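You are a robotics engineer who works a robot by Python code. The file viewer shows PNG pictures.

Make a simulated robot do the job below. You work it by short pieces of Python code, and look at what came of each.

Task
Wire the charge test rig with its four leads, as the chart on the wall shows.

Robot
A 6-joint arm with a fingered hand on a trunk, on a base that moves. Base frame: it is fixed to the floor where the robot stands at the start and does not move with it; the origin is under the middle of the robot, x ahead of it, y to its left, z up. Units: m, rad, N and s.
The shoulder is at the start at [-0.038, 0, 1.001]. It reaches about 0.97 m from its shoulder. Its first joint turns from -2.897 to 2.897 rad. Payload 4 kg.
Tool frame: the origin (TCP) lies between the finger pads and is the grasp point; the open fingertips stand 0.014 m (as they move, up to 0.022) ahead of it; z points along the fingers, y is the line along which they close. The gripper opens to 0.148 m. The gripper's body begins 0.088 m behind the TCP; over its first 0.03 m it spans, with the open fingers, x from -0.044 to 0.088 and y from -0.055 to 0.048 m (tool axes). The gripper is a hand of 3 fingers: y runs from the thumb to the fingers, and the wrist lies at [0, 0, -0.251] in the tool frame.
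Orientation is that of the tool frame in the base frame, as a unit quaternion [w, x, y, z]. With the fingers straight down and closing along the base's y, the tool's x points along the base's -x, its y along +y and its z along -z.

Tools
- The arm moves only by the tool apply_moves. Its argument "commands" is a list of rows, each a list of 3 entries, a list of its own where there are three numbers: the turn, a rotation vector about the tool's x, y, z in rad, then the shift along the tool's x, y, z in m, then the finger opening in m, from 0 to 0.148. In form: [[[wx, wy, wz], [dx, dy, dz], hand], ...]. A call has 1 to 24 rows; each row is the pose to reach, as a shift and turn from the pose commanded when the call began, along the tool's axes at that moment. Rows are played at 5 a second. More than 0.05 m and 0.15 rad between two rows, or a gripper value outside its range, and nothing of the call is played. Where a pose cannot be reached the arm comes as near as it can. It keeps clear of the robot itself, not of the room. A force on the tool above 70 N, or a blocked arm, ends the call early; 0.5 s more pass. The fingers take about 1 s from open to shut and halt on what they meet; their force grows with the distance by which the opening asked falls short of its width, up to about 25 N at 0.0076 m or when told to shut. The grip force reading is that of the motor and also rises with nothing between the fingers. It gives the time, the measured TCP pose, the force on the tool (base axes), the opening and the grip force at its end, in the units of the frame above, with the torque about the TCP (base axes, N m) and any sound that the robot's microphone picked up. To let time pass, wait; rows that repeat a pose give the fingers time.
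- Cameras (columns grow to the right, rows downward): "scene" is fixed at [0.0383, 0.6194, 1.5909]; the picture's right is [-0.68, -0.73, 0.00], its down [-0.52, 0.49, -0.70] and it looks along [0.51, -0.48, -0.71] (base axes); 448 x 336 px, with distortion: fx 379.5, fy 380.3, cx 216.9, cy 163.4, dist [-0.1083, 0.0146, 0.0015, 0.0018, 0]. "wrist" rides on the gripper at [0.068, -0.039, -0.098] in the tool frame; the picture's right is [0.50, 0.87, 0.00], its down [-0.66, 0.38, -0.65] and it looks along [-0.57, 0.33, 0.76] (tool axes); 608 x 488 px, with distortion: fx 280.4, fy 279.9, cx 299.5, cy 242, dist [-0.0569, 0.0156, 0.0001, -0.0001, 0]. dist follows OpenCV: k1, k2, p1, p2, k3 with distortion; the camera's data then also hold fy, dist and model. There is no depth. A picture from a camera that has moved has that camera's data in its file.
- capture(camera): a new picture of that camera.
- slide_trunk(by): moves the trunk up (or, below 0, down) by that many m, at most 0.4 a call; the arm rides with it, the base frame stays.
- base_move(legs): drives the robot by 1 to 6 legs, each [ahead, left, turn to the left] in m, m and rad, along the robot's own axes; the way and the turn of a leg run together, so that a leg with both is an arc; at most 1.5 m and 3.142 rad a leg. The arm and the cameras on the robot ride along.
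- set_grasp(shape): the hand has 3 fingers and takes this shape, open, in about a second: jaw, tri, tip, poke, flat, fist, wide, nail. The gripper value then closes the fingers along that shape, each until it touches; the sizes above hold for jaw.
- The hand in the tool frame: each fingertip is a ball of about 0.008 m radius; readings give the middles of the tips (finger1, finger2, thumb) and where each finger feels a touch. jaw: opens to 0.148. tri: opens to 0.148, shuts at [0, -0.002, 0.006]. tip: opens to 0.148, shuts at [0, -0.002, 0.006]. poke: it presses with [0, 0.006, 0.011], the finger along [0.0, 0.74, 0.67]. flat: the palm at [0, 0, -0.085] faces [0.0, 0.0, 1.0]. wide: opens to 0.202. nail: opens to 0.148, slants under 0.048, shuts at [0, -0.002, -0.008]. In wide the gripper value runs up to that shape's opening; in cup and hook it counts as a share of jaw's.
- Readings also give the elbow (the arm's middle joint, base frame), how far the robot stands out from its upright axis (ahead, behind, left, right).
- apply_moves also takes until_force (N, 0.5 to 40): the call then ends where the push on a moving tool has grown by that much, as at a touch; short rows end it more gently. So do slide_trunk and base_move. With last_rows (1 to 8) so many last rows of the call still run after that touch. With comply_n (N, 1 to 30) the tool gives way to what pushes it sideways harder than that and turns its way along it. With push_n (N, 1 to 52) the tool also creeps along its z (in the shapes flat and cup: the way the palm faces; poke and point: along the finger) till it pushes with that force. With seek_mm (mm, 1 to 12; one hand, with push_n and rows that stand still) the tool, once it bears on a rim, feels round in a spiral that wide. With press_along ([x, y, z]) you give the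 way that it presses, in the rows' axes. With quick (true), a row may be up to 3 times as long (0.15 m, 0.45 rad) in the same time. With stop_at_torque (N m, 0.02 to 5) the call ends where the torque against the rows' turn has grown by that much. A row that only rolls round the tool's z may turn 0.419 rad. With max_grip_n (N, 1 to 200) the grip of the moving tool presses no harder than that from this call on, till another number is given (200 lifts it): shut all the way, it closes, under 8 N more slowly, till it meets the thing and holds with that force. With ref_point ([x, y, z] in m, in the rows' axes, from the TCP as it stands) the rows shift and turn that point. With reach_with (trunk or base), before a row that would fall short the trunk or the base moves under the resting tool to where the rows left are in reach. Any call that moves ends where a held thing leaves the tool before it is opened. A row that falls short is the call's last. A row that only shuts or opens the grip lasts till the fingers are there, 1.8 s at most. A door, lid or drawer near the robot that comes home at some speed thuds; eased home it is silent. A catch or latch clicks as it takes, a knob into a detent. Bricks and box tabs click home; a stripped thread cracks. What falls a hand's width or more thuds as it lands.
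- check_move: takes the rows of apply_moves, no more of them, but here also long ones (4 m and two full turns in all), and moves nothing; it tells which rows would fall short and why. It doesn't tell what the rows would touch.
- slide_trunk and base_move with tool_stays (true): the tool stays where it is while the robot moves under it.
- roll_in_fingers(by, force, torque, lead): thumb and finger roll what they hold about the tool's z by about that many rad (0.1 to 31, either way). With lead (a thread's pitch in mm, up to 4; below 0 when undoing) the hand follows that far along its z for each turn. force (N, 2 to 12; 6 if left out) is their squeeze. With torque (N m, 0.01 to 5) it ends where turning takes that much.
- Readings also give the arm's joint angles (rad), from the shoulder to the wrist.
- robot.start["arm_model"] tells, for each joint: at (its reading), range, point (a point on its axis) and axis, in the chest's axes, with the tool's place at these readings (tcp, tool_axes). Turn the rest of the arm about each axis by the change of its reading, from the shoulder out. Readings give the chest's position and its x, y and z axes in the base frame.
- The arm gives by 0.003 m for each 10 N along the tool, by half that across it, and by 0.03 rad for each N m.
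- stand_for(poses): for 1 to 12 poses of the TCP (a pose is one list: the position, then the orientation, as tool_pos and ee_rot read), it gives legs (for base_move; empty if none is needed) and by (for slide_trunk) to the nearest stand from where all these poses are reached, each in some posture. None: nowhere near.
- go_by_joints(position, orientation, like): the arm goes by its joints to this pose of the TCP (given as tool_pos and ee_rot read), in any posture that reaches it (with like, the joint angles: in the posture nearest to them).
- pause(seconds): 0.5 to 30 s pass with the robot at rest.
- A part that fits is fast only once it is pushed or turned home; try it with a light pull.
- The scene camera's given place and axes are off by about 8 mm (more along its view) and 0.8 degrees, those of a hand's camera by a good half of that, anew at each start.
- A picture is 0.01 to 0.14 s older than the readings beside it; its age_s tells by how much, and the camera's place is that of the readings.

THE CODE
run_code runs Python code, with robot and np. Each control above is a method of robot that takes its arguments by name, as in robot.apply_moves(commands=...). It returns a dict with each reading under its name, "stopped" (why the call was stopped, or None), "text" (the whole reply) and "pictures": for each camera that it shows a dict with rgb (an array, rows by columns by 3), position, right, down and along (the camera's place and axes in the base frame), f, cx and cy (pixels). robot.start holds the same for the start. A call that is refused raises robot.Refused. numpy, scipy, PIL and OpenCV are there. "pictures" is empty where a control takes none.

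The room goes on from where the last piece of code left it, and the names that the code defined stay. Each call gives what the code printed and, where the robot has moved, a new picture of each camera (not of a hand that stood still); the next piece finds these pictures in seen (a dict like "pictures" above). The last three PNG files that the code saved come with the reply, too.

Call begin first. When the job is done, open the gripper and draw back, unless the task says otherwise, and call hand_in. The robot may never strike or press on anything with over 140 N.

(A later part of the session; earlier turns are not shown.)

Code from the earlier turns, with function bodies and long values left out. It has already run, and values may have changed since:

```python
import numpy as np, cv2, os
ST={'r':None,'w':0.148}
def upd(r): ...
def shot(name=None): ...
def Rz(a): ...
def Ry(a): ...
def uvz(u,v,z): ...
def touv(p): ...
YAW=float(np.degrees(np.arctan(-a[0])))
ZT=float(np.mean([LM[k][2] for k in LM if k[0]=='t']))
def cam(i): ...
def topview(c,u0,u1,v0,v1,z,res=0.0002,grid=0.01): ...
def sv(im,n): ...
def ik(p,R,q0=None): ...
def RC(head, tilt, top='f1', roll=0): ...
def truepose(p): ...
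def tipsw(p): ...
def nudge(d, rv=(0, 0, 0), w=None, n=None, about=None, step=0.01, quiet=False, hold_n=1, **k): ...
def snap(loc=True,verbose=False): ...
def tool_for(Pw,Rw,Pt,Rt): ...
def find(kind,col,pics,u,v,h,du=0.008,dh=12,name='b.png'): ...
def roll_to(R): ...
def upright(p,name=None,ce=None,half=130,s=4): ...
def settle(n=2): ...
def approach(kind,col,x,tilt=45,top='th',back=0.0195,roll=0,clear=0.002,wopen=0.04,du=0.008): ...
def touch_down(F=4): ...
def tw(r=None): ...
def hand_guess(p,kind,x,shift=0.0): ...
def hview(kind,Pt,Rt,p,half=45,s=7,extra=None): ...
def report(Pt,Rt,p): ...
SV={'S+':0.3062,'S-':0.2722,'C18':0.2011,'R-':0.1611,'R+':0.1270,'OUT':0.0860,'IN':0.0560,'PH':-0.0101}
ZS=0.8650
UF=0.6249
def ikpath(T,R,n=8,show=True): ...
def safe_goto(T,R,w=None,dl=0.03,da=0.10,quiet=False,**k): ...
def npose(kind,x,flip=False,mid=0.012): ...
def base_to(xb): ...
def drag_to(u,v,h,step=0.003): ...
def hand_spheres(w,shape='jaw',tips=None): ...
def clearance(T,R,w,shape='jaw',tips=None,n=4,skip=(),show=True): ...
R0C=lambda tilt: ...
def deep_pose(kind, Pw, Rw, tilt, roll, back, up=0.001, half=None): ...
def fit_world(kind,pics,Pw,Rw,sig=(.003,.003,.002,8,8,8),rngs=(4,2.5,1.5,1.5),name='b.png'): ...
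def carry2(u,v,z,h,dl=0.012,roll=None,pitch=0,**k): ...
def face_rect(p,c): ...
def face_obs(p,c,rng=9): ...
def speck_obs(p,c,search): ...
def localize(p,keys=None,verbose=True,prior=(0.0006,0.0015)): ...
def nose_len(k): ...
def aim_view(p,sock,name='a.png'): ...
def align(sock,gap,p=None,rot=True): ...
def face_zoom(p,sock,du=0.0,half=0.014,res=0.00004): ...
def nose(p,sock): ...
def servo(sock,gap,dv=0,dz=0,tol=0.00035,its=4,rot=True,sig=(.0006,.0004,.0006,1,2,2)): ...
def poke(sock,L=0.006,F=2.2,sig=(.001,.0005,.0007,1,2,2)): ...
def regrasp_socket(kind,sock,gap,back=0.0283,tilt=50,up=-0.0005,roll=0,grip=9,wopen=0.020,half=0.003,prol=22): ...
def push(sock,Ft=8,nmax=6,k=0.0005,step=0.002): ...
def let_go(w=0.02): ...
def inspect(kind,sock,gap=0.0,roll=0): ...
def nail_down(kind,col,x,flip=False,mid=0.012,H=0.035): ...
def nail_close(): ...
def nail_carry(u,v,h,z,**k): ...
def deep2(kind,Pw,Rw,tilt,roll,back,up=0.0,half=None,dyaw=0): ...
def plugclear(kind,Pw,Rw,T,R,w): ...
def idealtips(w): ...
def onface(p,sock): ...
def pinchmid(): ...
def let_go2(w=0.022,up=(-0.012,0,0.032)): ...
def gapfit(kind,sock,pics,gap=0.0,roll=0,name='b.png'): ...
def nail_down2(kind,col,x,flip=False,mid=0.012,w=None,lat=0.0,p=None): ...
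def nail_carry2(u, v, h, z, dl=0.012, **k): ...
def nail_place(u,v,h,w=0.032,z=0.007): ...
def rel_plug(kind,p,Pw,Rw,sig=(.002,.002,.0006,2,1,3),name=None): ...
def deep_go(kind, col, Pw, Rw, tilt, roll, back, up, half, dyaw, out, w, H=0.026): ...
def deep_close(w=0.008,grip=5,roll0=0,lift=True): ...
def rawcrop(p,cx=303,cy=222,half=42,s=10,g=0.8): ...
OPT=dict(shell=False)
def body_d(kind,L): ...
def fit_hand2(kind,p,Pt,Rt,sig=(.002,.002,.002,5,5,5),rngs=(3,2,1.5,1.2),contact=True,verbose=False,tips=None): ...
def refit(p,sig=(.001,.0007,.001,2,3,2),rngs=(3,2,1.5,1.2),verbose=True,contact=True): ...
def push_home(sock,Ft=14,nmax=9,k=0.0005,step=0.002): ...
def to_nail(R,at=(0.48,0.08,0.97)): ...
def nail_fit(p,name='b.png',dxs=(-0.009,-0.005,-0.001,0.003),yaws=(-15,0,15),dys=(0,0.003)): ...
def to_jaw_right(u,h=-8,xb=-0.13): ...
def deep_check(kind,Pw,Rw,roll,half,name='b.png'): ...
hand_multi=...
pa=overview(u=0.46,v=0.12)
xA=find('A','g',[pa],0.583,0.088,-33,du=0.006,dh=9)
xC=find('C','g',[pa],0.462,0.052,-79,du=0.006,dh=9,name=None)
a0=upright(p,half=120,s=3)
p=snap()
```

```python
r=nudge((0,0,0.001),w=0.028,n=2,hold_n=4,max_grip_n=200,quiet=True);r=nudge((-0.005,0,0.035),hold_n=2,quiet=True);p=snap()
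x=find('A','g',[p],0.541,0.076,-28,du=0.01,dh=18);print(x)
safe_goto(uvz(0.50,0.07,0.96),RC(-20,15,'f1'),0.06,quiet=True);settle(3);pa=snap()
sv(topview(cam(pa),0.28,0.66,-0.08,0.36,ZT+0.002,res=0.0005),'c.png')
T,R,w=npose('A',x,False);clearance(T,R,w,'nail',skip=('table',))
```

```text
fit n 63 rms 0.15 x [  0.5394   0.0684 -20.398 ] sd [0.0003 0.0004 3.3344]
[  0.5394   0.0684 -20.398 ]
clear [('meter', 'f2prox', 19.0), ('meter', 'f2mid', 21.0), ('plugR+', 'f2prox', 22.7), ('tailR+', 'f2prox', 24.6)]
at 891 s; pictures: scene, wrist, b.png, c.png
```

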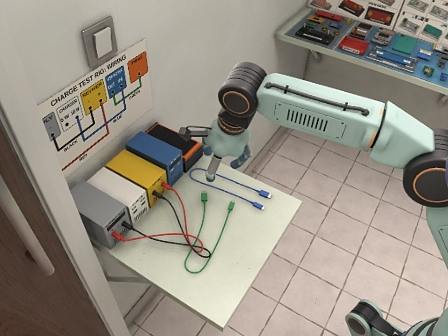

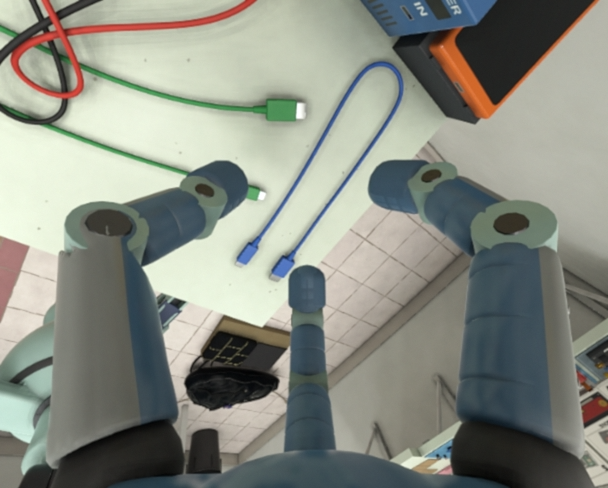

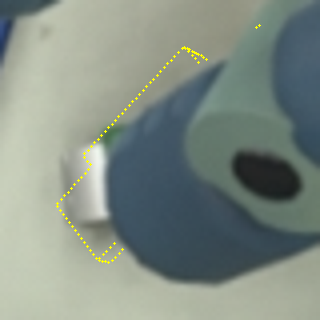

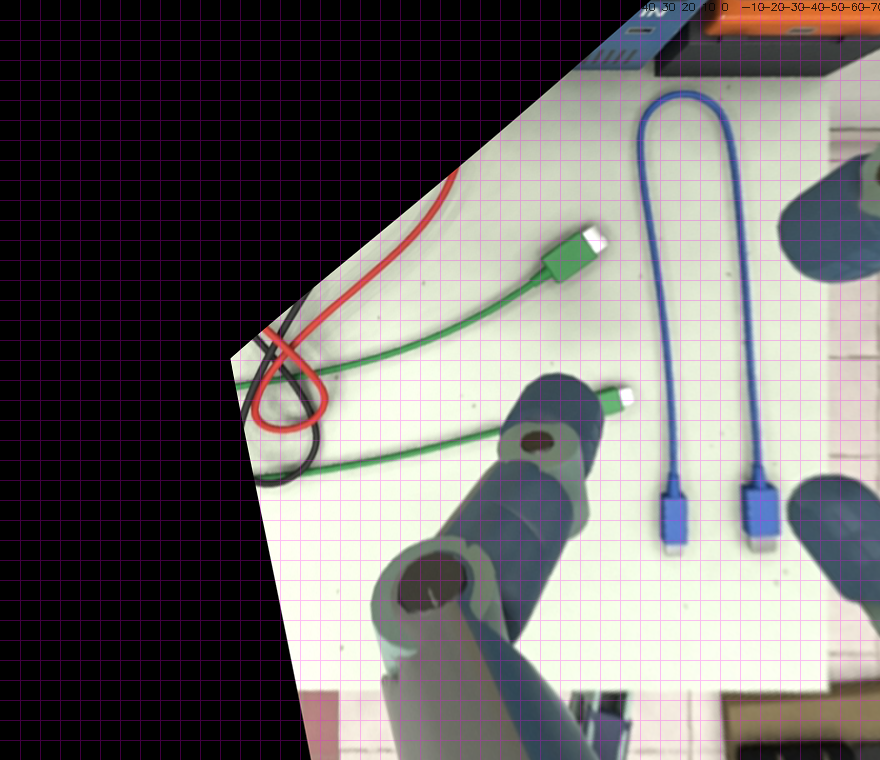

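```python
x=find('A','g',[pa],0.537,0.068,-55,du=0.007,dh=12);print(x)
T,R,w=npose('A',x,False);clearance(T,R,w,'nail',skip=('table',))
base_to(-0.07)
to_nail(R,(0.49,0.07,0.96))
safe_goto(T+[0,0,0.045],R,0.04,quiet=True);settle(3);pb=snap(verbose=True)
x=find('A','g',[pb,pa],*x,du=0.003,dh=6);print(x)
p=nail_down2('A','g',x,False,0.0115,None,0.0,pb)
print(np.round(tipsw(p),4))
if tipsw(p)[:,2].mean()-ZT<0.0092:
    p=nail_close();nail_fit(p)
else: sv(upright(p,half=110,s=4),'a.png')
```

```text
fit n 146 rms 0.26 x [  0.538    0.0668 -54.9434] sd [0.0001 0.0001 0.2126]
[  0.538    0.0668 -54.9434]
clear [('meter', 'f2prox', 18.9), ('dock', 'f2prox', 20.3), ('meter', 'f2mid', 20.9), ('dock', 'f2mid', 22.3)]
base [-0.0717, 0.0007, 0.009] None
t 900.3 uvz [0.4902 0.0705 0.9582] F [ 0.4 -0.1 -0.9] w 0.0391 ff 0.1 {} 
[-0.394, 0.328, 0.0, 0.965, -0.091, 1.62, -0.478]
loc face 13 specks 3 median px 0.18 dx [ 0.6 -1.  -0.5 -0.9  0.3 -1.3]
fit n 288 rms 0.28 x [  0.5382   0.0669 -54.6854] sd [0.0001 0.0001 0.1571]
[  0.5382   0.0669 -54.6854]
corr mm [ -0.7  -0.  -20.9] deg [-0.1  0.   0.2]
corr mm [ 0.8 -0.3 -4.9] deg [-0.1  0.   0.2]
   tips z-ZT [8.8 8.4 7.8] f1-f2 gap 43.4 tool [[22.0, 12.8, -8.9], [-21.4, 12.8, -8.2], [0.2, -25.8, -7.9]]
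tcp true [-1.3 -1.7 -1. ]
[[0.5322 0.103  0.8279]
 [0.5572 0.0675 0.8275]
 [0.5132 0.0629 0.827 ]]
t 912.7 uvz [0.5338 0.0793 0.8194] F [-0.1  0.1  2.6] w 0.0214 ff 5.3 {'touch': [[0.0115, 0.0038, -0.009], [-0.0131, 0.0033, -0.004], [0.0001, -0.0137, -0.0077]]} 
t 913.8 uvz [0.5335 0.0786 0.8295] F [-0.3  0.1  0.2] w 0.0211 ff 5.2 {'touch': [[0.0112, 0.0042, -0.0082], [-0.0131, 0.0022, -0.0037], [0.0001, -0.0134, -0.0089]]} 
   tips z-ZT [18.4 18.  17.8] f1-f2 gap 30.1 tool [[15.1, 8.5, -9.1], [-15.0, 7.7, -8.5], [0.0, -18.6, -8.4]]
scores [0.6, 0.6, 0.6, 0.59, 0.58]
plug front uvz [0.5369 0.0659 0.8327] head/pitch(down+)/roll [-55.6   2.    0.4] 
 tips in plug frame mm [[-27.5, 12.7, 3.2], [2.6, 12.3, 3.8], [-12.1, -14.2, 3.3]]
at 914 s; pictures: scene, wrist, a.png, b.png
```

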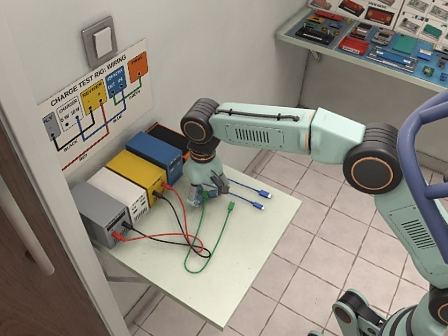

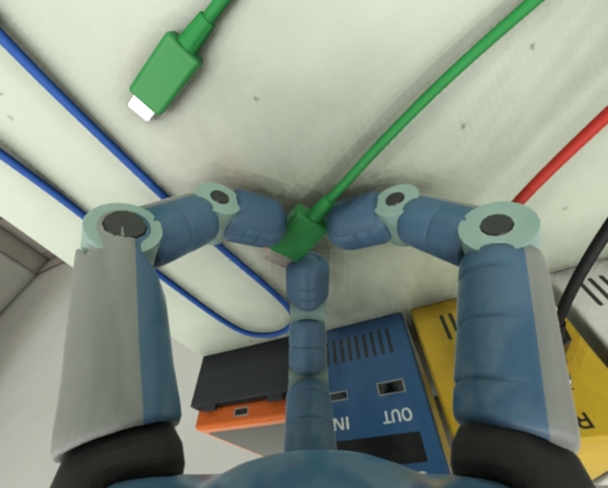

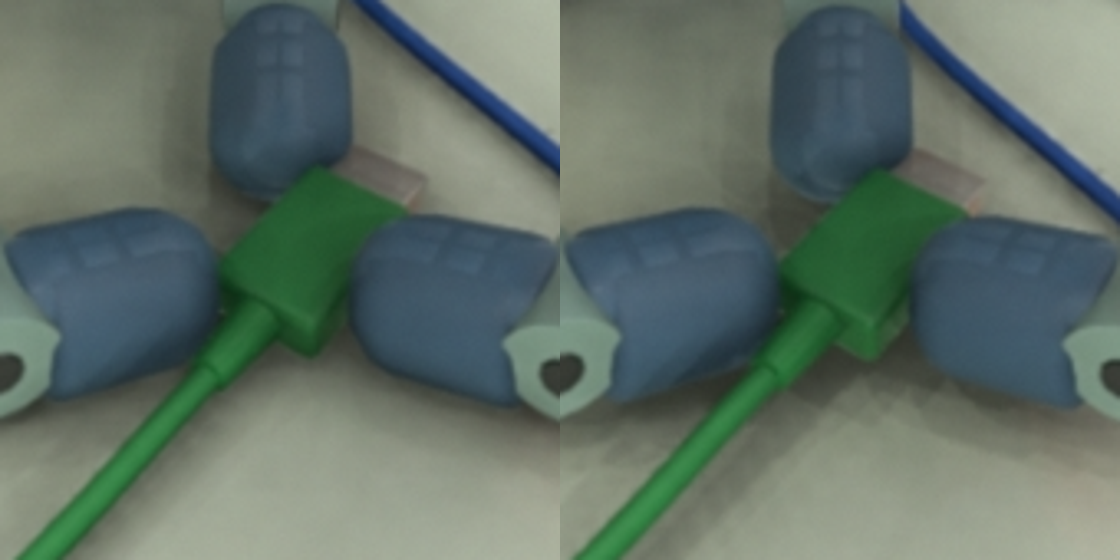

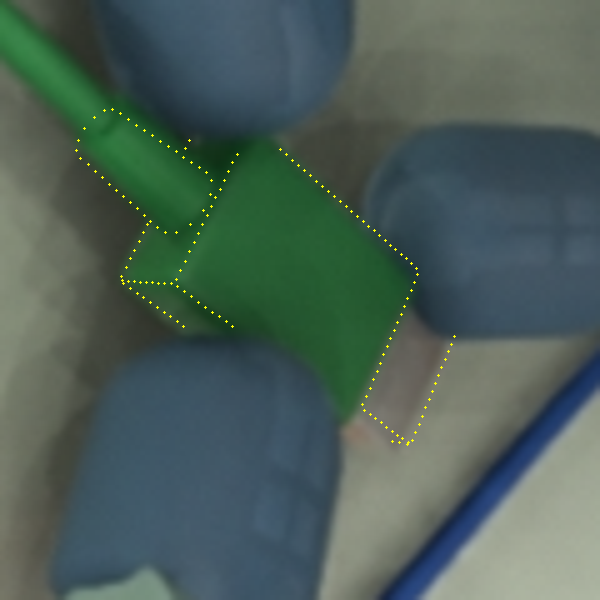

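```python
xC=find('C','g',[p],0.461,0.052,-78,du=0.005,dh=9,name=None);print(xC)
nail_carry2(0.490,0.055,-68,0.02);p=snap();refit(p)
xC=find('C','g',[p],*xC,du=0.008,dh=12);print(xC)
```

```text
fit n 123 rms 0.41 x [  0.4616   0.0509 -73.9839] sd [0.     0.0001 0.1068]
[  0.4616   0.0509 -73.9839]
clear [('dock', 'f2prox', 79.2), ('dock', 'f2mid', 81.2)]
t 915.0 uvz [0.4885 0.0677 0.8372] F [-1.1  0.1  0.6] w 0.0204 ff 5.5 {'touch': [[0.01, 0.0042, -0.0083], [-0.0132, 0.0018, -0.0042], [0.0003, -0.0128, -0.0078]]} 
fit2 n 131 score 0.66 x [-0.4 -0.7  0.3] [-0.4  0.2 -1.7] sd [0.33 0.2  0.43] [1.  0.6 0.4] tip d [6.3 6.1 6.3]
plug front uvz [0.4889 0.0541 0.8412] head/pitch(down+)/roll [-69.7   2.8  -0.7] 
 tips in plug frame mm [[-27.1, 13.7, 1.0], [2.6, 13.5, 3.7], [-11.0, -13.7, 2.7]]
fit n 123 rms 0.33 x [  0.4606   0.0534 -75.2945] sd [0.0001 0.0002 0.1873]
[  0.4606   0.0534 -75.2945]
at 915 s; pictures: scene, wrist, b.png
```

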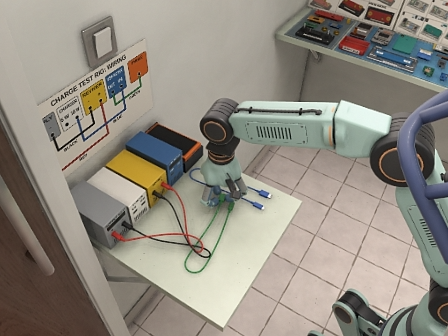

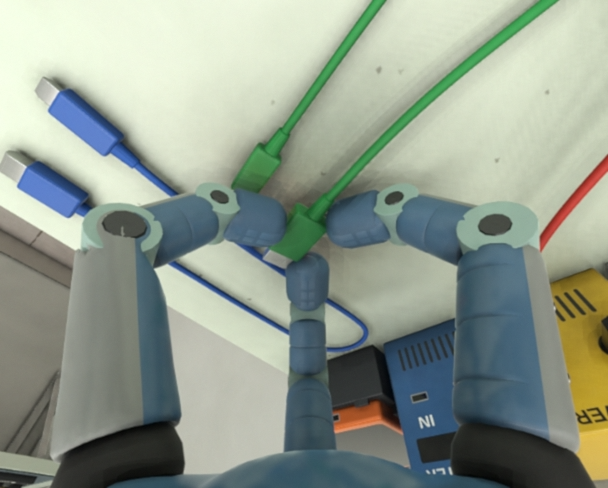

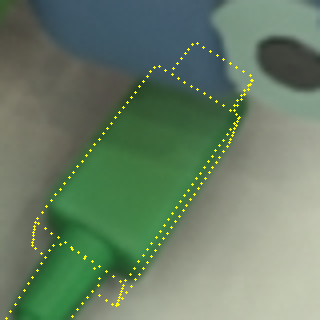

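```python
xb=ST['r']['robot x, y, heading'][0]
for h in (-80,-92,-100):
    T,R,U=deep2('A',uvz(0.461,0.048,ZT+0.0102),Rz(YAW+h),46,0,0.017,0.0,None,-6)
    print(h,np.round(ik(T,R,np.array([-0.5,0.3,0,1.3,-0.9,1.2,2.8]))[0],2),end=' ');clearance(T,R,0.028,n=2)
xC=np.array([0.4612,0.051,-75.])
Cc=uvz(xC[0],xC[1],0)-Rz(YAW+xC[2])[:,0]*0.0135
def over(h): return touv(Cc+Rz(YAW+h)[:,0]*0.015)[:2]
nail_carry2(*over(-88),-88,0.014);p=snap();refit(p)
```

```text
-80 [-0.7   0.43  0.    1.43 -0.88  1.54  3.26] clear [('table', 'f2nail', -3.3), ('table', 'thnail', -3.3)]
-92 [-0.67  0.53  0.    1.24 -0.8   1.69  3.32] clear [('table', 'f2nail', -3.3), ('table', 'thnail', -3.3)]
-100 [-0.64  0.6   0.    1.1  -0.74  1.79  3.37] clear [('table', 'f2nail', -3.3), ('table', 'thnail', -3.3)]
clear [('tailR+', 'f1prox', 92.9), ('tailR+', 'f1mid', 94.9)]
t 916.2 uvz [0.4651 0.0604 0.8344] F [ 0.2  0.3 -0.9] w 0.0204 ff 5.0 {'touch': [[0.0107, 0.004, -0.0078], [-0.0128, 0.0015, -0.0037], [-0.0026, -0.0127, -0.0082]]} 
fit2 n 130 score 0.66 x [-0.3 -0.4  0.6] [-0.2  0.4 -1.9] sd [0.35 0.23 0.46] [0.9 0.6 0.4] tip d [6.3 7.1 5.8]
plug front uvz [0.4598 0.0483 0.8392] head/pitch(down+)/roll [-90.    3.   -0.3] 
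 tips in plug frame mm [[-27.2, 13.7, 0.3], [2.4, 14.5, 3.2], [-10.2, -13.2, 2.1]]
at 916 s; pictures: scene, wrist
```

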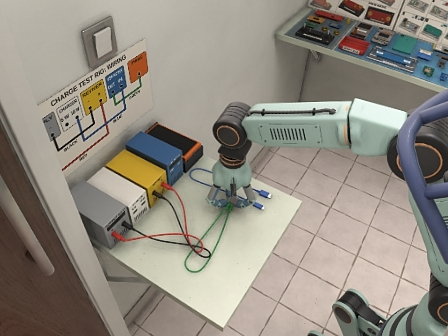

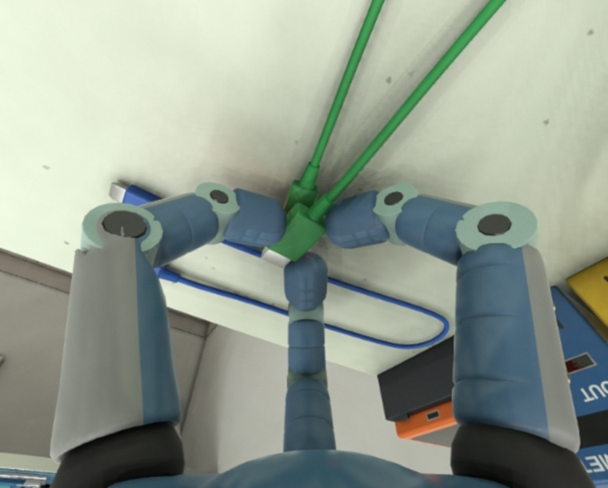

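```python
print(ST['r']['trunk travel left (down, up)'],ST['r']['stands out'],ST['r']['robot x, y, heading'])
for (u,v,h) in ((0.461,0.048,-90),(0.50,0.05,-70),(0.535,0.055,-55)):
  for tilt in (46,40):
    T,R,U=deep2('A',uvz(u,v,ZT+0.0102),Rz(YAW+h),tilt,0,0.017,0.0,None,0)
    row=[]
    for sh in ((0,0,0),(-0.08,0,0),(0,0.12,0),(0,0.22,0),(0,0,0.15),(0,0,-0.05),(0.06,0,0)):
        q,e=ik(T-np.array(sh),R,np.array([-0.5,0.3,0,1.3,-0.9,1.2,2.8]));row.append((round(float(q[6]),2),round(float(q[5]),2)))
    print(h,tilt,row)
```

```text
[-0.012, 0.305] [0.567, 0.309, 0.344, 0.26] [-0.0716, 0.0007, 0.009]
-90 46 [(3.28, 1.59), (3.08, 1.65), (3.23, 1.39), (3.15, 1.21), (3.48, 1.37), (3.2, 1.68), (3.4, 1.57)]
-90 40 [(3.24, 1.53), (3.05, 1.6), (3.16, 1.33), (3.04, 1.16), (3.43, 1.28), (3.16, 1.62), (3.36, 1.5)]
-70 46 [(3.1, 1.35), (2.92, 1.36), (3.06, 1.14), (2.98, 0.95), (3.36, 1.16), (3.01, 1.42), (3.22, 1.36)]
-70 40 [(3.02, 1.3), (2.84, 1.34), (2.94, 1.1), (2.82, 0.92), (3.27, 1.08), (2.93, 1.39), (3.14, 1.3)]
-55 46 [(2.96, 1.14), (2.77, 1.14), (2.92, 0.93), (2.84, 0.73), (3.27, 0.98), (2.85, 1.21), (3.08, 1.16)]
-55 40 [(2.84, 1.11), (2.65, 1.14), (2.75, 0.91), (2.61, 0.72), (3.14, 0.92), (2.74, 1.2), (2.96, 1.12)]
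at 916 s; pictures: none, as the robot has not moved
```

```python
for xx in (-0.15,-0.17,-0.19,-0.21):
  row=[]
  for hh,tilt in ((-90,44),(-82,44),(-76,44)):
    T,R,U=deep2('A',uvz(0.461,0.048,ZT+0.0102),Rz(YAW+hh),tilt,0,0.017,0.0,None,0)
    q,e=ik(T+np.array([xb-xx,0,0.02]),R,np.array([-0.5,0.3,0,1.3,-0.9,1.2,2.8]));row.append((np.round(q[[3,5,6]],2).tolist(),round(e,4)))
  print(xx,row)
def nail_place2(u,v,h,zs,w=0.036,z=0.007,tol=0.0008):
    # zs: height of the support over the table
    nail_carry2(u,v,h,z+zs,quiet=True);settle(2)
    for it in range(3):
        p=snap();o,R=truepose(p);P=touv(o+R@ST['Pt']);d=np.array([u-P[0],v-P[1],0]);print('place err',np.round(d*1000,1))
        if np.abs(d).max()<tol: break
        nudge(d*0.8,quiet=True,hold_n=2)
    r=nudge((0,0,-z-0.003),step=0.001,until_force=1.3,hold_n=0,quiet=True);tw();p0=snap();report(ST['Pt'],ST['Rt'],p0)
    r=nudge((0,0,0.0005),w=w,n=1,hold_n=4,quiet=True);p1=snap()
    r=nudge((0,0,0.04),hold_n=2,quiet=True);return p1,snap()
u_,v_=over(-87)
p1,p2=nail_place2(u_+0.001,v_,-87,0.0065)
Pw,Rw=fit_world('A',[p2],uvz(u_+0.001,v_,ZT+0.0102),Rz(YAW-88),sig=(.003,.003,.001,4,4,6))
sv(np.hstack([upright(q,ce=uvz(0.46,0.06,ZT+0.008),half=80,s=4) for q in (p1,p2)]),'a.png')
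```

```text
-0.15 [([0.95, 1.67, 3.04], np.float64(0.0)), ([1.12, 1.54, 3.01], np.float64(0.0)), ([1.23, 1.44, 2.98], np.float64(0.0))]
-0.17 [([0.81, 1.7, 2.98], np.float64(0.0)), ([1.01, 1.56, 2.96], np.float64(0.0)), ([1.13, 1.45, 2.93], np.float64(0.0))]
-0.19 [([0.62, 1.75, 2.9], np.float64(0.0)), ([0.88, 1.58, 2.9], np.float64(0.0)), ([1.03, 1.47, 2.88], np.float64(0.0))]
-0.21 [([0.21, 1.87, 2.72], np.float64(0.0013)), ([0.72, 1.62, 2.83], np.float64(0.0)), ([0.9, 1.5, 2.82], np.float64(0.0))]
clear [('tailR+', 'f1prox', 93.7), ('tailR+', 'f1mid', 95.7)]
place err [-0.5  0.2  0. ]
t 920.1 uvz [0.463  0.0613 0.8258] F [-0.6  0.5  0.3] w 0.0206 ff 5.2 {'touch': [[0.0114, 0.0036, -0.0089], [-0.0132, 0.0006, -0.0038], [-0.0012, -0.0143, -0.0084]], 'stopped in row 10': "the force on the tool changed by as much as was asked; the commanded pose now lies on the row's line, as far along as the tool got"} STOP:stopped in row 10: the force on the tool changed by as much as was asked; the commanded pose now lies on the row's line, as far along as the tool got
   tips z-ZT [15.  14.5 13.9] f1-f2 gap 29.6 tool [[15.2, 8.5, -9.3], [-14.4, 7.5, -8.8], [-0.3, -18.9, -8.2]]
plug front uvz [0.4598 0.0487 0.8314] head/pitch(down+)/roll [-86.8   3.   -0.2] 
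 tips in plug frame mm [[-27.8, 13.0, 2.4], [1.8, 14.2, 3.5], [-10.2, -13.2, 2.1]]
fit n 134 rms 0.26 x [ 0.001  -0.0002  0.0009 -0.8794  3.7513 -1.1538] sd [0.0003 0.0002 0.0006 1.4078 1.2183 0.4441]
front [0.4591 0.048  0.8304] head/pitch/roll [-89.2   3.7  -0.9]
at 923 s; pictures: scene, wrist, b.png, a.png
```

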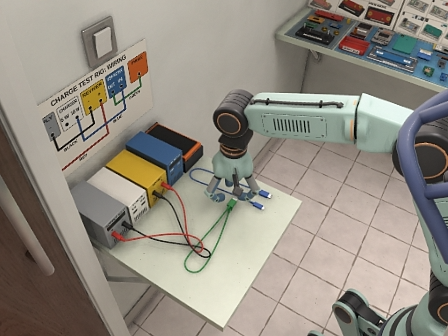

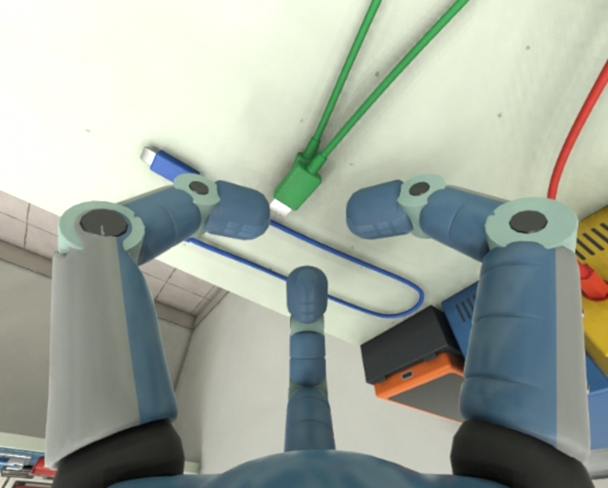

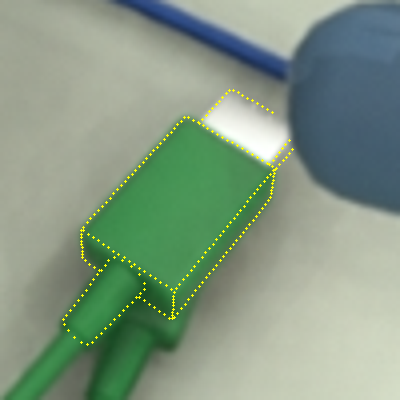

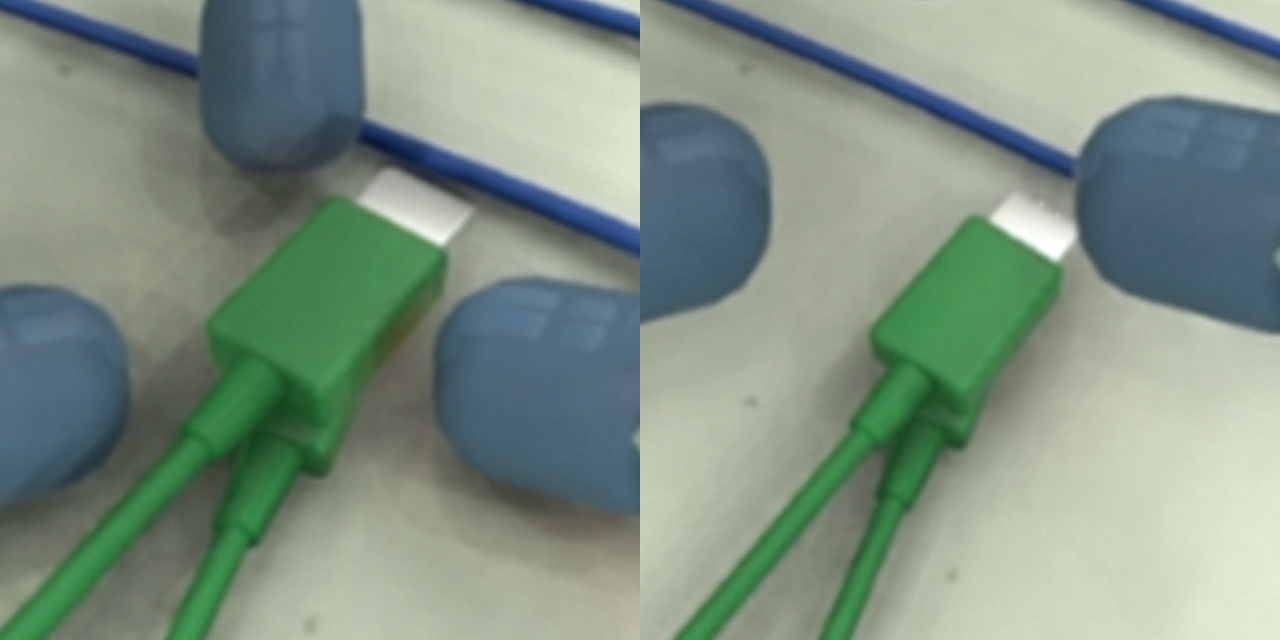

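```python
PA,RA=Pw.copy(),Rw.copy()
r=nudge((0,0,0.12),hold_n=1,quiet=True,step=0.03)
r=upd(robot.set_grasp(shape='jaw'));ST['w']=0.148
r=nudge((0,0,0),w=0.148,n=1,hold_n=1,max_grip_n=200,quiet=True)
roll_to(RC(-70,0,'f1'))
Rl=Rz(YAW+10)@Ry(18)@Rz(-YAW-10)@RC(-50,0,'f1')
Tl=uvz(0.40,0.27,1.08);ikpath(Tl,Rl,3)
safe_goto(Tl,Rl,0.148);p=shot();sv(np.ascontiguousarray(p['rgb']),'a.png');print(p['along'],p['position'])
```

```text
t 928.5 uvz [0.464  0.0623 0.9875] F [ 0.   0.1 -0.7] w 0.1475 ff 0.1 {} 
[-0.391, 0.248, 0.0, 1.018, -0.096, 1.649, 2.407]
[-0.55  0.36  0.    0.77 -0.11  1.91  2.43] 0.0
[-0.7   0.63  0.    0.21 -0.12  2.3   2.43] 0.0063
[-0.83  0.63  0.    0.21 -0.08  2.35  2.47] 0.0417
Traceback (most recent call last):
  File "code149", line 8, in <module>
    safe_goto(Tl,Rl,0.148);p=shot();sv(np.ascontiguousarray(p['rgb']),'a.png');print(p['along'],p['position'])
    ~~~~~~~~~^^^^^^^^^^^^^
  File "code49", line 9, in safe_goto
    if 'every row' not in c: raise RuntimeError(c)
                             ^^^^^^^^^^^^^^^^^^^^^
RuntimeError: would fall short: row 9, 10, 11, 12, 13, 14, 15, 16, 17, 18 (row 9: joint 5 at its end (1 is at the shoulder); short by 0.006 m and 0.017 rad; the last pose is in reach with the trunk moved by 0.25 m; with reach_with the robot looks for a place from which the rows are in reach)
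at 929 s; pictures: scene, wrist
```

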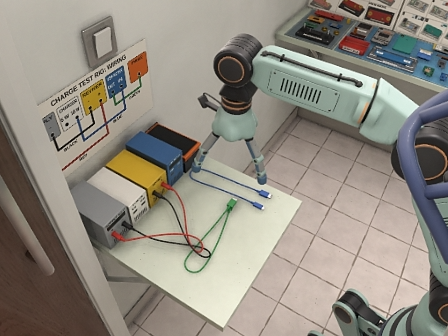

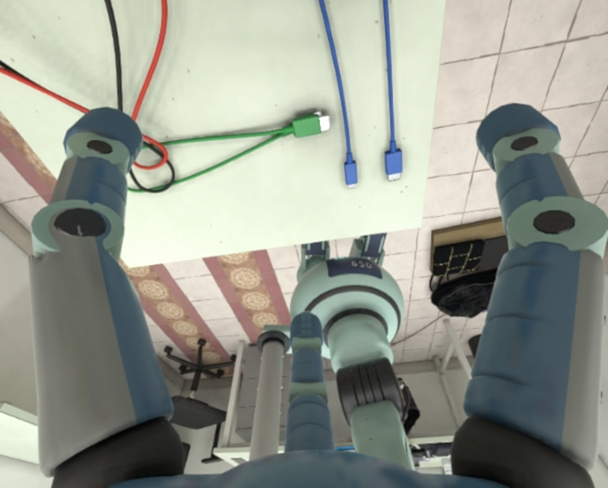

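```python
safe_goto(uvz(0.46,0.07,0.90),RC(-70,15,'f1'),0.06,quiet=True)
base_to(-0.205);print(ST['r']['joint angles'])
settle(3);p1=snap(verbose=True)
safe_goto(uvz(0.463,0.065,0.872),RC(-78,36,'f1'),0.06,quiet=True);settle(3);p2=snap(verbose=True);print(ST['r']['joint angles'])
Pw,Rw=fit_world('A',[p1,p2],PA,RA,sig=(.003,.003,.001,4,4,4))
sv(upright(p2,ce=Pw,half=80,s=4),'a.png')
for dy in (0,5,9):
    T,R,U=deep2('A',Pw,Rw,44,0,0.017,0.001,None,dy);print(np.round(ik(T,R,np.array(ST['r']['joint angles']))[0],2),end=' ');clearance(T,R,0.026,n=2)
```

```text
base [-0.2059, -0.0021, 0.006] None
[-0.414, 0.665, 0.0, 0.565, -0.354, 1.632, 2.395]
loc face 0 specks 5 median px 0.15 dx [-0.4  0.4 -0.7  0.6  0.4 -0.6]
loc face 0 specks 3 median px 0.07 dx [ 0.2 -0.2 -0.7 -0.1 -0.5 -0.1]
[-0.532, 0.679, 0.0, 0.752, -0.745, 1.559, 2.726]
fit n 288 rms 0.31 x [ 0.     -0.0004 -0.0003  1.3935 -1.4264 -1.6429] sd [0.0001 0.0001 0.0003 1.5436 0.8788 0.3998]
front [0.4584 0.048  0.8303] head/pitch/roll [-90.8   2.3   0.4]
[-0.54  0.87  0.    0.51 -0.83  1.75  2.87] clear [('table', 'f2nail', -1.3), ('table', 'thnail', -1.1)]
[-0.55  0.78  0.    0.7  -0.83  1.63  2.88] clear [('table', 'f2nail', -1.3), ('table', 'thnail', -1.1)]
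[-0.55  0.72  0.    0.82 -0.84  1.55  2.87] clear [('table', 'f2nail', -1.3), ('table', 'thnail', -1.1)]
at 936 s; pictures: scene, wrist, b.png, a.png
```

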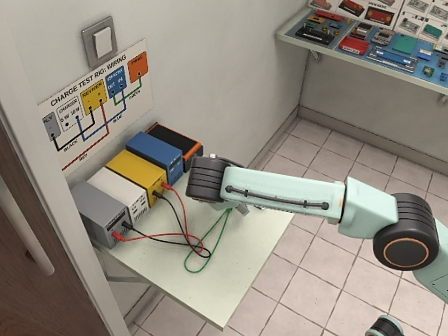

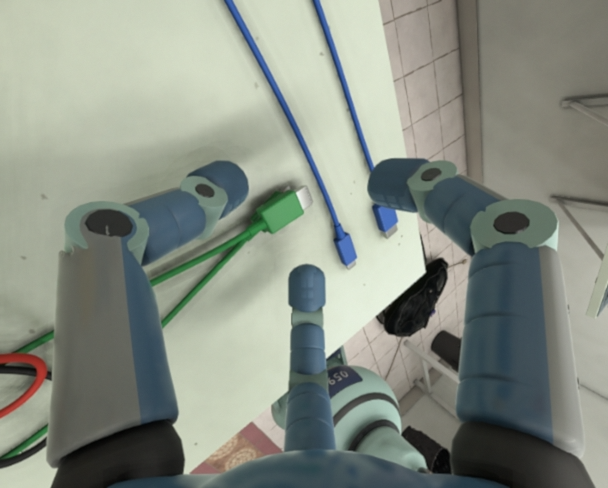

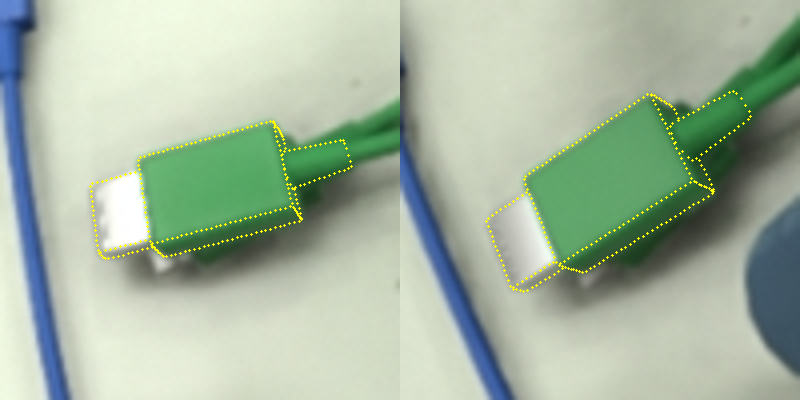

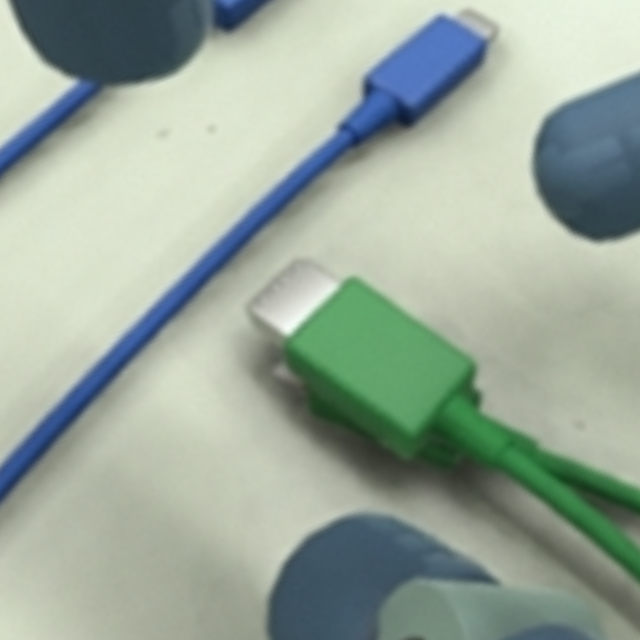

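```python
Rw=Rz(YAW-90.8);Pw=uvz(0.4584,0.048,0.8305)
T,R,U=deep2('A',Pw,Rw,50,0,0.018,0.0012,None,4);ikpath(T+U*0.026,R,2);print(np.round(ik(T,R,np.array(ST['r']['joint angles']))[0],2))
p=deep_go('A','g',Pw,Rw,50,0,0.018,0.0012,None,4,0.0,0.027)
```

```text
[-0.56  0.75  0.    0.67 -0.86  1.65  2.8 ] 0.0
[-0.59  0.85  0.    0.57 -0.98  1.75  2.85] 0.0
[-0.58  0.84  0.    0.65 -0.97  1.71  2.91]
clear [('table', 'f2nail', -1.6), ('table', 'thnail', -1.6), ('table', 'f2dist', -0.2)]
plug clear (np.float64(2.9), 'thdist')
loc face 0 specks 2 median px 0.09 dx [ 0.1 -0.2 -0.1 -0.  -0.3 -0.1]
corr mm [ -0.3   0.6 -16. ] deg [ 0.   0.1 -0.2]
fit n 122 rms 0.2 x [-0.0003 -0.0004  0.0001 -0.1131  0.6608  1.5056] sd [0.0002 0.0002 0.0004 1.1444 0.747  0.4932]
front [0.4583 0.0483 0.8304] head/pitch/roll [-89.3   0.7  -0.1]
plug shift mm [-0.6  0.3  0.1]
corr mm [-0.1  0.  -9.2] deg [-0.   0.  -0.2]
err [ 1.3  0.1 -1.2] F [-0.5 -0.8  2.9] [-0.583, 0.845, 0.0, 0.654, -0.969, 1.707, 2.915]
   tips z-ZT [33.3  8.7  9.6] f1-f2 gap 36.3 tool [[17.8, 11.6, 5.9], [-18.5, 10.2, 5.7], [0.0, -20.7, 5.2]]
fit n 130 rms 0.24 x [-0.0007 -0.0008  0.0005 -0.2745  0.3344  1.4965] sd [0.0002 0.0002 0.0003 1.0484 0.7046 0.4959]
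front [0.4579 0.0487 0.8309] head/pitch/roll [-89.3   0.3  -0.3]
closed tips in rolled plug frame [[-1.1, 0.2, 20.5], [-17.5, -15.7, -0.1], [-18.6, 15.1, 0.1]]
at 943 s; pictures: scene, wrist, b.png, a.png
```

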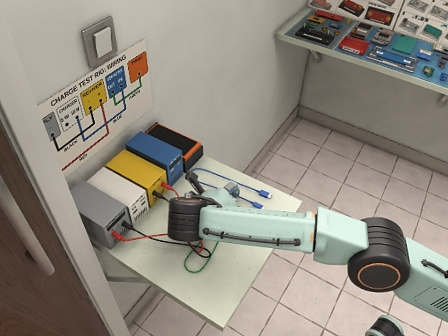

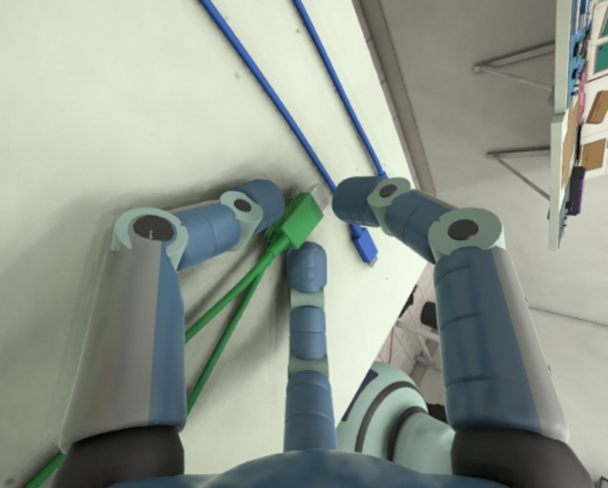

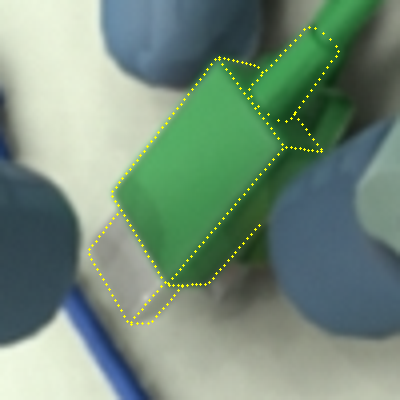

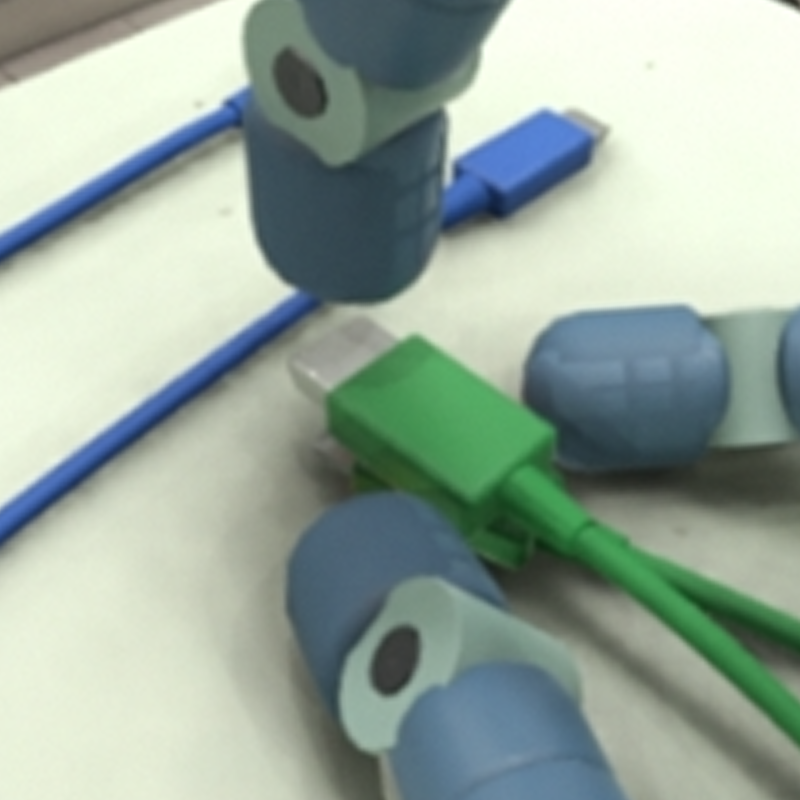

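```python
r=nudge((0,0.0008,0.0007),n=1,hold_n=2)
p=deep_close(w=0.011,grip=6);a0=upright(p,half=100,s=3.5)
r=nudge((0,0,0.012),step=0.003,hold_n=2);tw();p=snap()
OPT['shell']=True
out=hand_multi(p,dxs=(-0.002,0.001),dzs=(-0.002,0.0005),dys=(0,),yaws=(0,4))
sv(np.hstack([a0,upright(p,half=100,s=3.5)]),'a.png')
```

```text
t 943.4 uvz [0.4571 0.066  0.8422] F [-1.  -0.1  3.4] w 0.0263 ff 0.1 {'touch': [None, None, [-0.0055, -0.0225, 0.0148]]} 
t 945.2 uvz [0.458  0.0672 0.8421] F [-0.1  0.   0.7] w 0.0157 ff 6.0 {'touch': [None, [-0.01, 0.0047, 0.0056], [-0.0031, -0.0098, 0.0051]]} 
   tips z-ZT [27.1 14.8 12.5] f1-f2 gap 20.2 tool [[7.3, 4.1, 2.0], [-11.8, 10.0, 5.0], [0.0, -15.1, 5.8]]
t 946.7 uvz [0.4581 0.0665 0.8535] F [ 0.3  0.2 -0.2] w 0.0157 ff 5.8 {'touch': [None, [-0.0106, 0.0035, 0.0068], [-0.0034, -0.0103, 0.006]]} 
   tips z-ZT [38.5 24.9 23.9] f1-f2 gap 21.5 tool [[7.3, 4.1, 2.0], [-13.3, 9.5, 5.1], [0.0, -15.1, 5.8]]
0.56 plug front uvz [0.4586 0.048  0.8466] head/pitch(down+)/roll [-88.3  -0.6  -6.5] 
 tips in plug frame mm [[-10.7, -0.6, 12.4], [-17.8, -14.1, -2.7], [-18.4, 13.8, -0.6]]
0.43 plug front uvz [0.4578 0.0472 0.8454] head/pitch(down+)/roll [-91.6  -2.4  -7.8] 
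 tips in plug frame mm [[-11.1, -0.9, 14.0], [-17.8, -14.4, -1.4], [-20.0, 13.3, 1.5]]
at 947 s; pictures: scene, wrist, b.png, a.png
```

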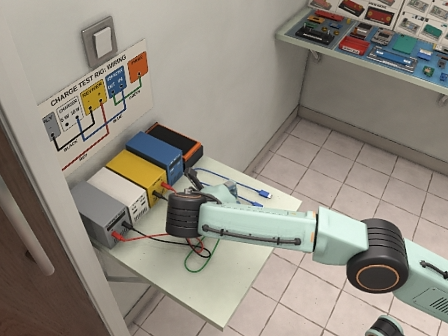

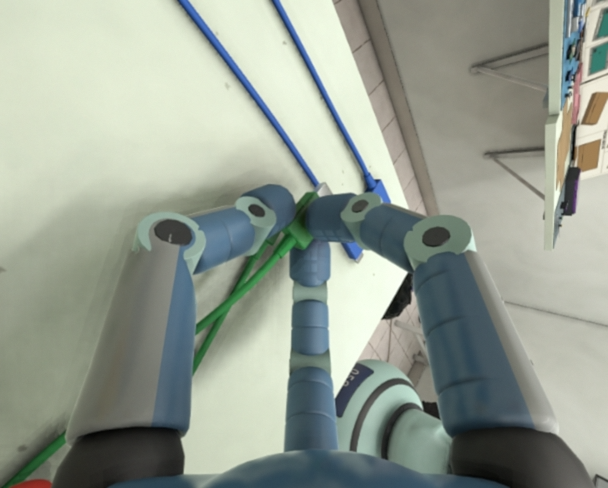

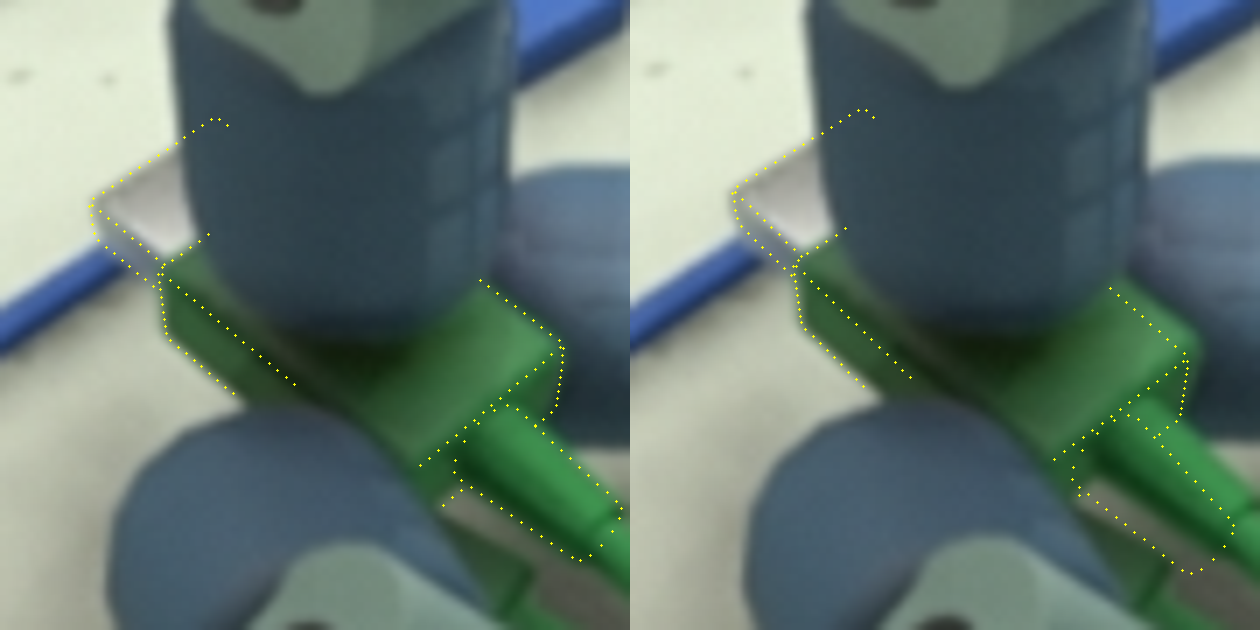

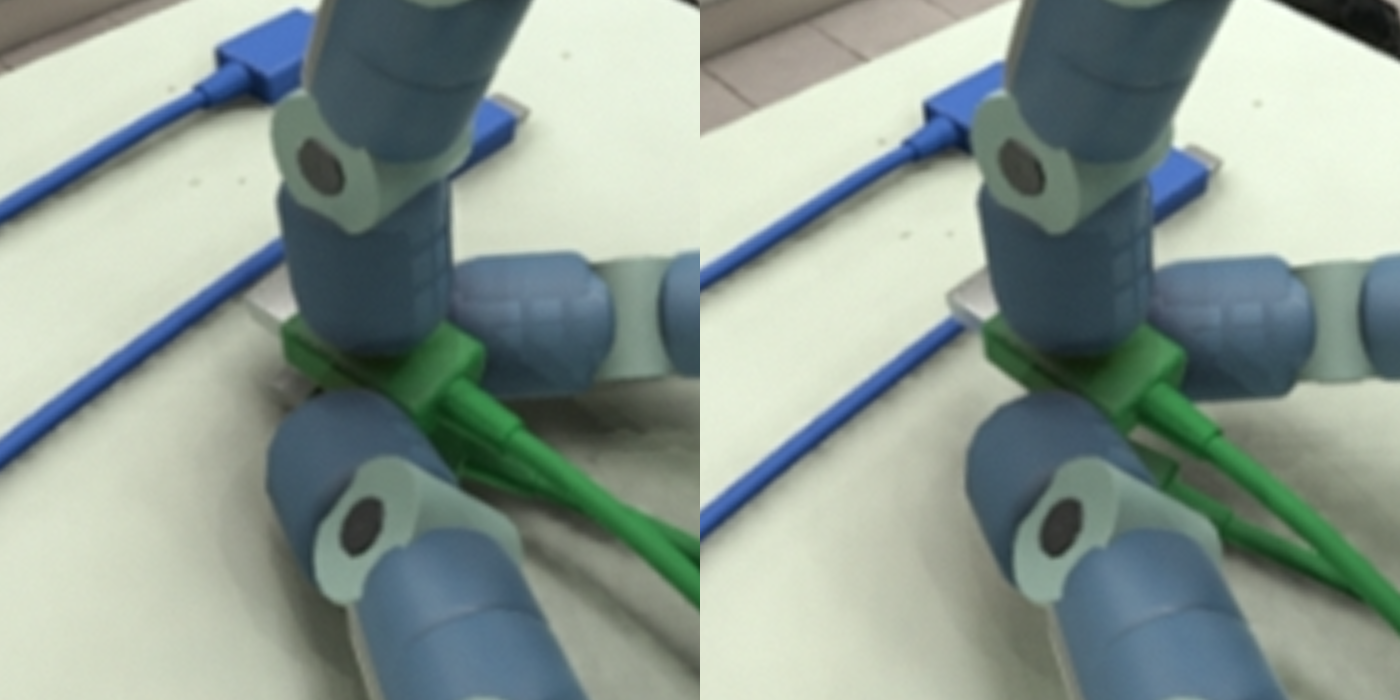

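```python
ST['croll']=0
for (u,v,z,h) in ((0.495,0.045,0.858,-65),(0.54,0.052,0.864,-38),(0.575,0.07,0.867,-14)):
    carry2(u,v,z,h,dl=0.008,roll=-3,quiet=True);p=snap();refit(p,sig=(.001,.0007,.001,3,4,4));print(ST['r']['joint angles'],ST['r']['finger_force'])
sv(np.ascontiguousarray(hview('A',ST['Pt'],ST['Rt'],p,s=7)),'b.png')
```

```text
fit2 n 151 score 0.58 x [-0.6 -0.1 -0.4] [ 7.7  0.  -3. ] sd [0.21 0.22 0.4 ] [1.  0.6 0.4] tip d [8.7 6.2 6.2]
plug front uvz [0.4937 0.0455 0.856 ] head/pitch(down+)/roll [-67.8   0.1   4.6] 
 tips in plug frame mm [[-11.2, 1.4, 12.4], [-17.8, -13.6, -0.1], [-18.5, 13.6, -2.1]]
[-0.571, 0.574, 0.0, 1.1, -1.051, 1.26, 2.841] 6.0
fit2 n 155 score 0.53 x [-0.2  0.1  0.1] [ 2.4 -1.2  0.5] sd [0.21 0.24 0.35] [1.  0.6 0.5] tip d [8.5 6.2 6.1]
plug front uvz [0.5423 0.0504 0.8664] head/pitch(down+)/roll [-37.6  -1.1  -0.4] 
 tips in plug frame mm [[-10.8, 1.8, 12.1], [-17.8, -13.6, 0.4], [-18.3, 13.5, -2.7]]
[-0.496, 0.469, 0.0, 1.241, -1.051, 0.869, 2.393] 6.2
fit2 n 153 score 0.54 x [ 0.1 -0.  -0.1] [ 0.7  1.3 -0.5] sd [0.21 0.26 0.36] [1.  0.6 0.5] tip d [8.6 6.2 6.1]
plug front uvz [0.5757 0.0696 0.8638] head/pitch(down+)/roll [-14.9   1.4  -2.6] 
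 tips in plug frame mm [[-11.1, 2.0, 12.3], [-17.7, -13.6, 0.6], [-18.5, 13.5, -2.8]]
[-0.408, 0.442, 0.0, 1.271, -0.827, 0.548, 1.873] 6.6
at 953 s; pictures: scene, wrist, b.png
```

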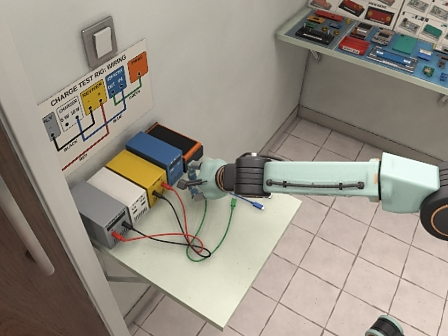

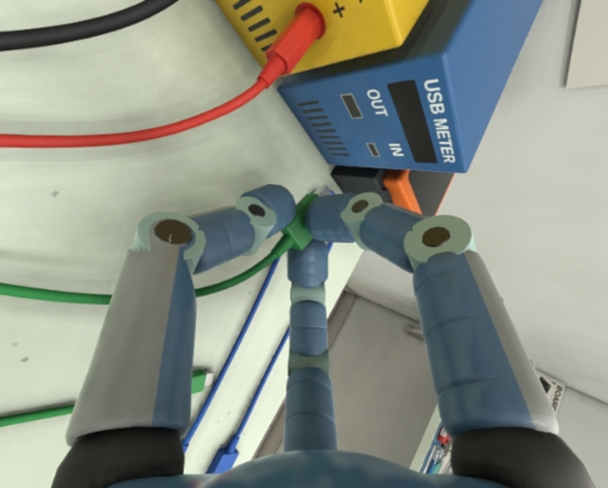

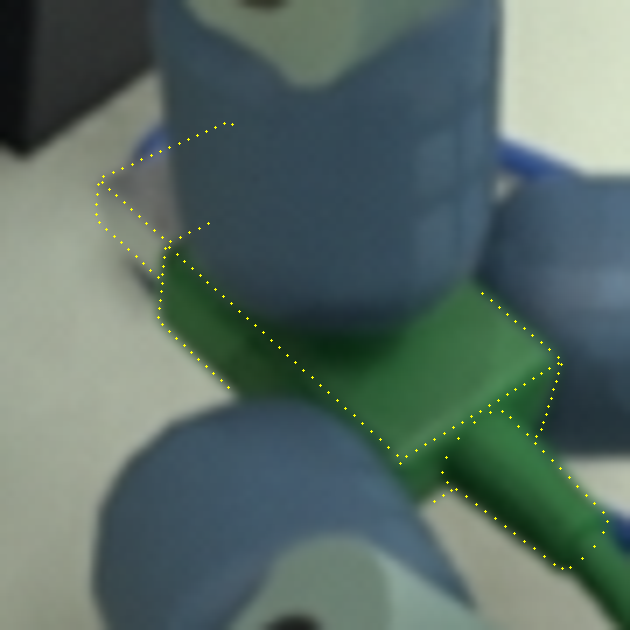

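```python
T,R=tool_for(uvz(UF-0.003,SV['OUT'],ZS),Rz(YAW),ST['Pt'],ST['Rt']);clearance(T,R,0,tips=ST['r']['fingertips'])
carry2(UF-0.0092-0.007,SV['OUT'],ZS+0.001,0,dl=0.008);settle(3)
p=snap(verbose=True);refit(p,sig=(.001,.0007,.001,3,4,4));aim_view(p,'OUT')
```

```text
clear [('meter', 'f1nail', 5.9), ('meter', 'f1dist', 5.9), ('tailR+', 'thmid', 7.8), ('tailR+', 'thdist', 8.8)]
t 954.2 uvz [0.5893 0.0875 0.8749] F [-0.4 -0.2  0.1] w 0.0159 ff 6.5 {'touch': [None, [-0.0105, 0.0047, 0.0064], [-0.0031, -0.0099, 0.0057]]} 
loc face 21 specks 1 median px 0.21 dx [ 0.8  0.1  0.3 -0.6  0.3 -0.6]
fit2 n 156 score 0.51 x [-0.   0.2  0.2] [ 0.2 -2.6  1.7] sd [0.2  0.24 0.32] [1.  0.5 0.5] tip d [8.2 6.3 6. ]
plug front uvz [0.608  0.0861 0.8688] head/pitch(down+)/roll [ 1.7 -2.4  0.3] 
 tips in plug frame mm [[-10.5, 1.7, 11.8], [-18.1, -13.7, 0.6], [-18.2, 13.4, -3.0]]
nose gap/dv/dz mm [-7.74  0.4   4.18]
at 955 s; pictures: scene, wrist, a.png
```

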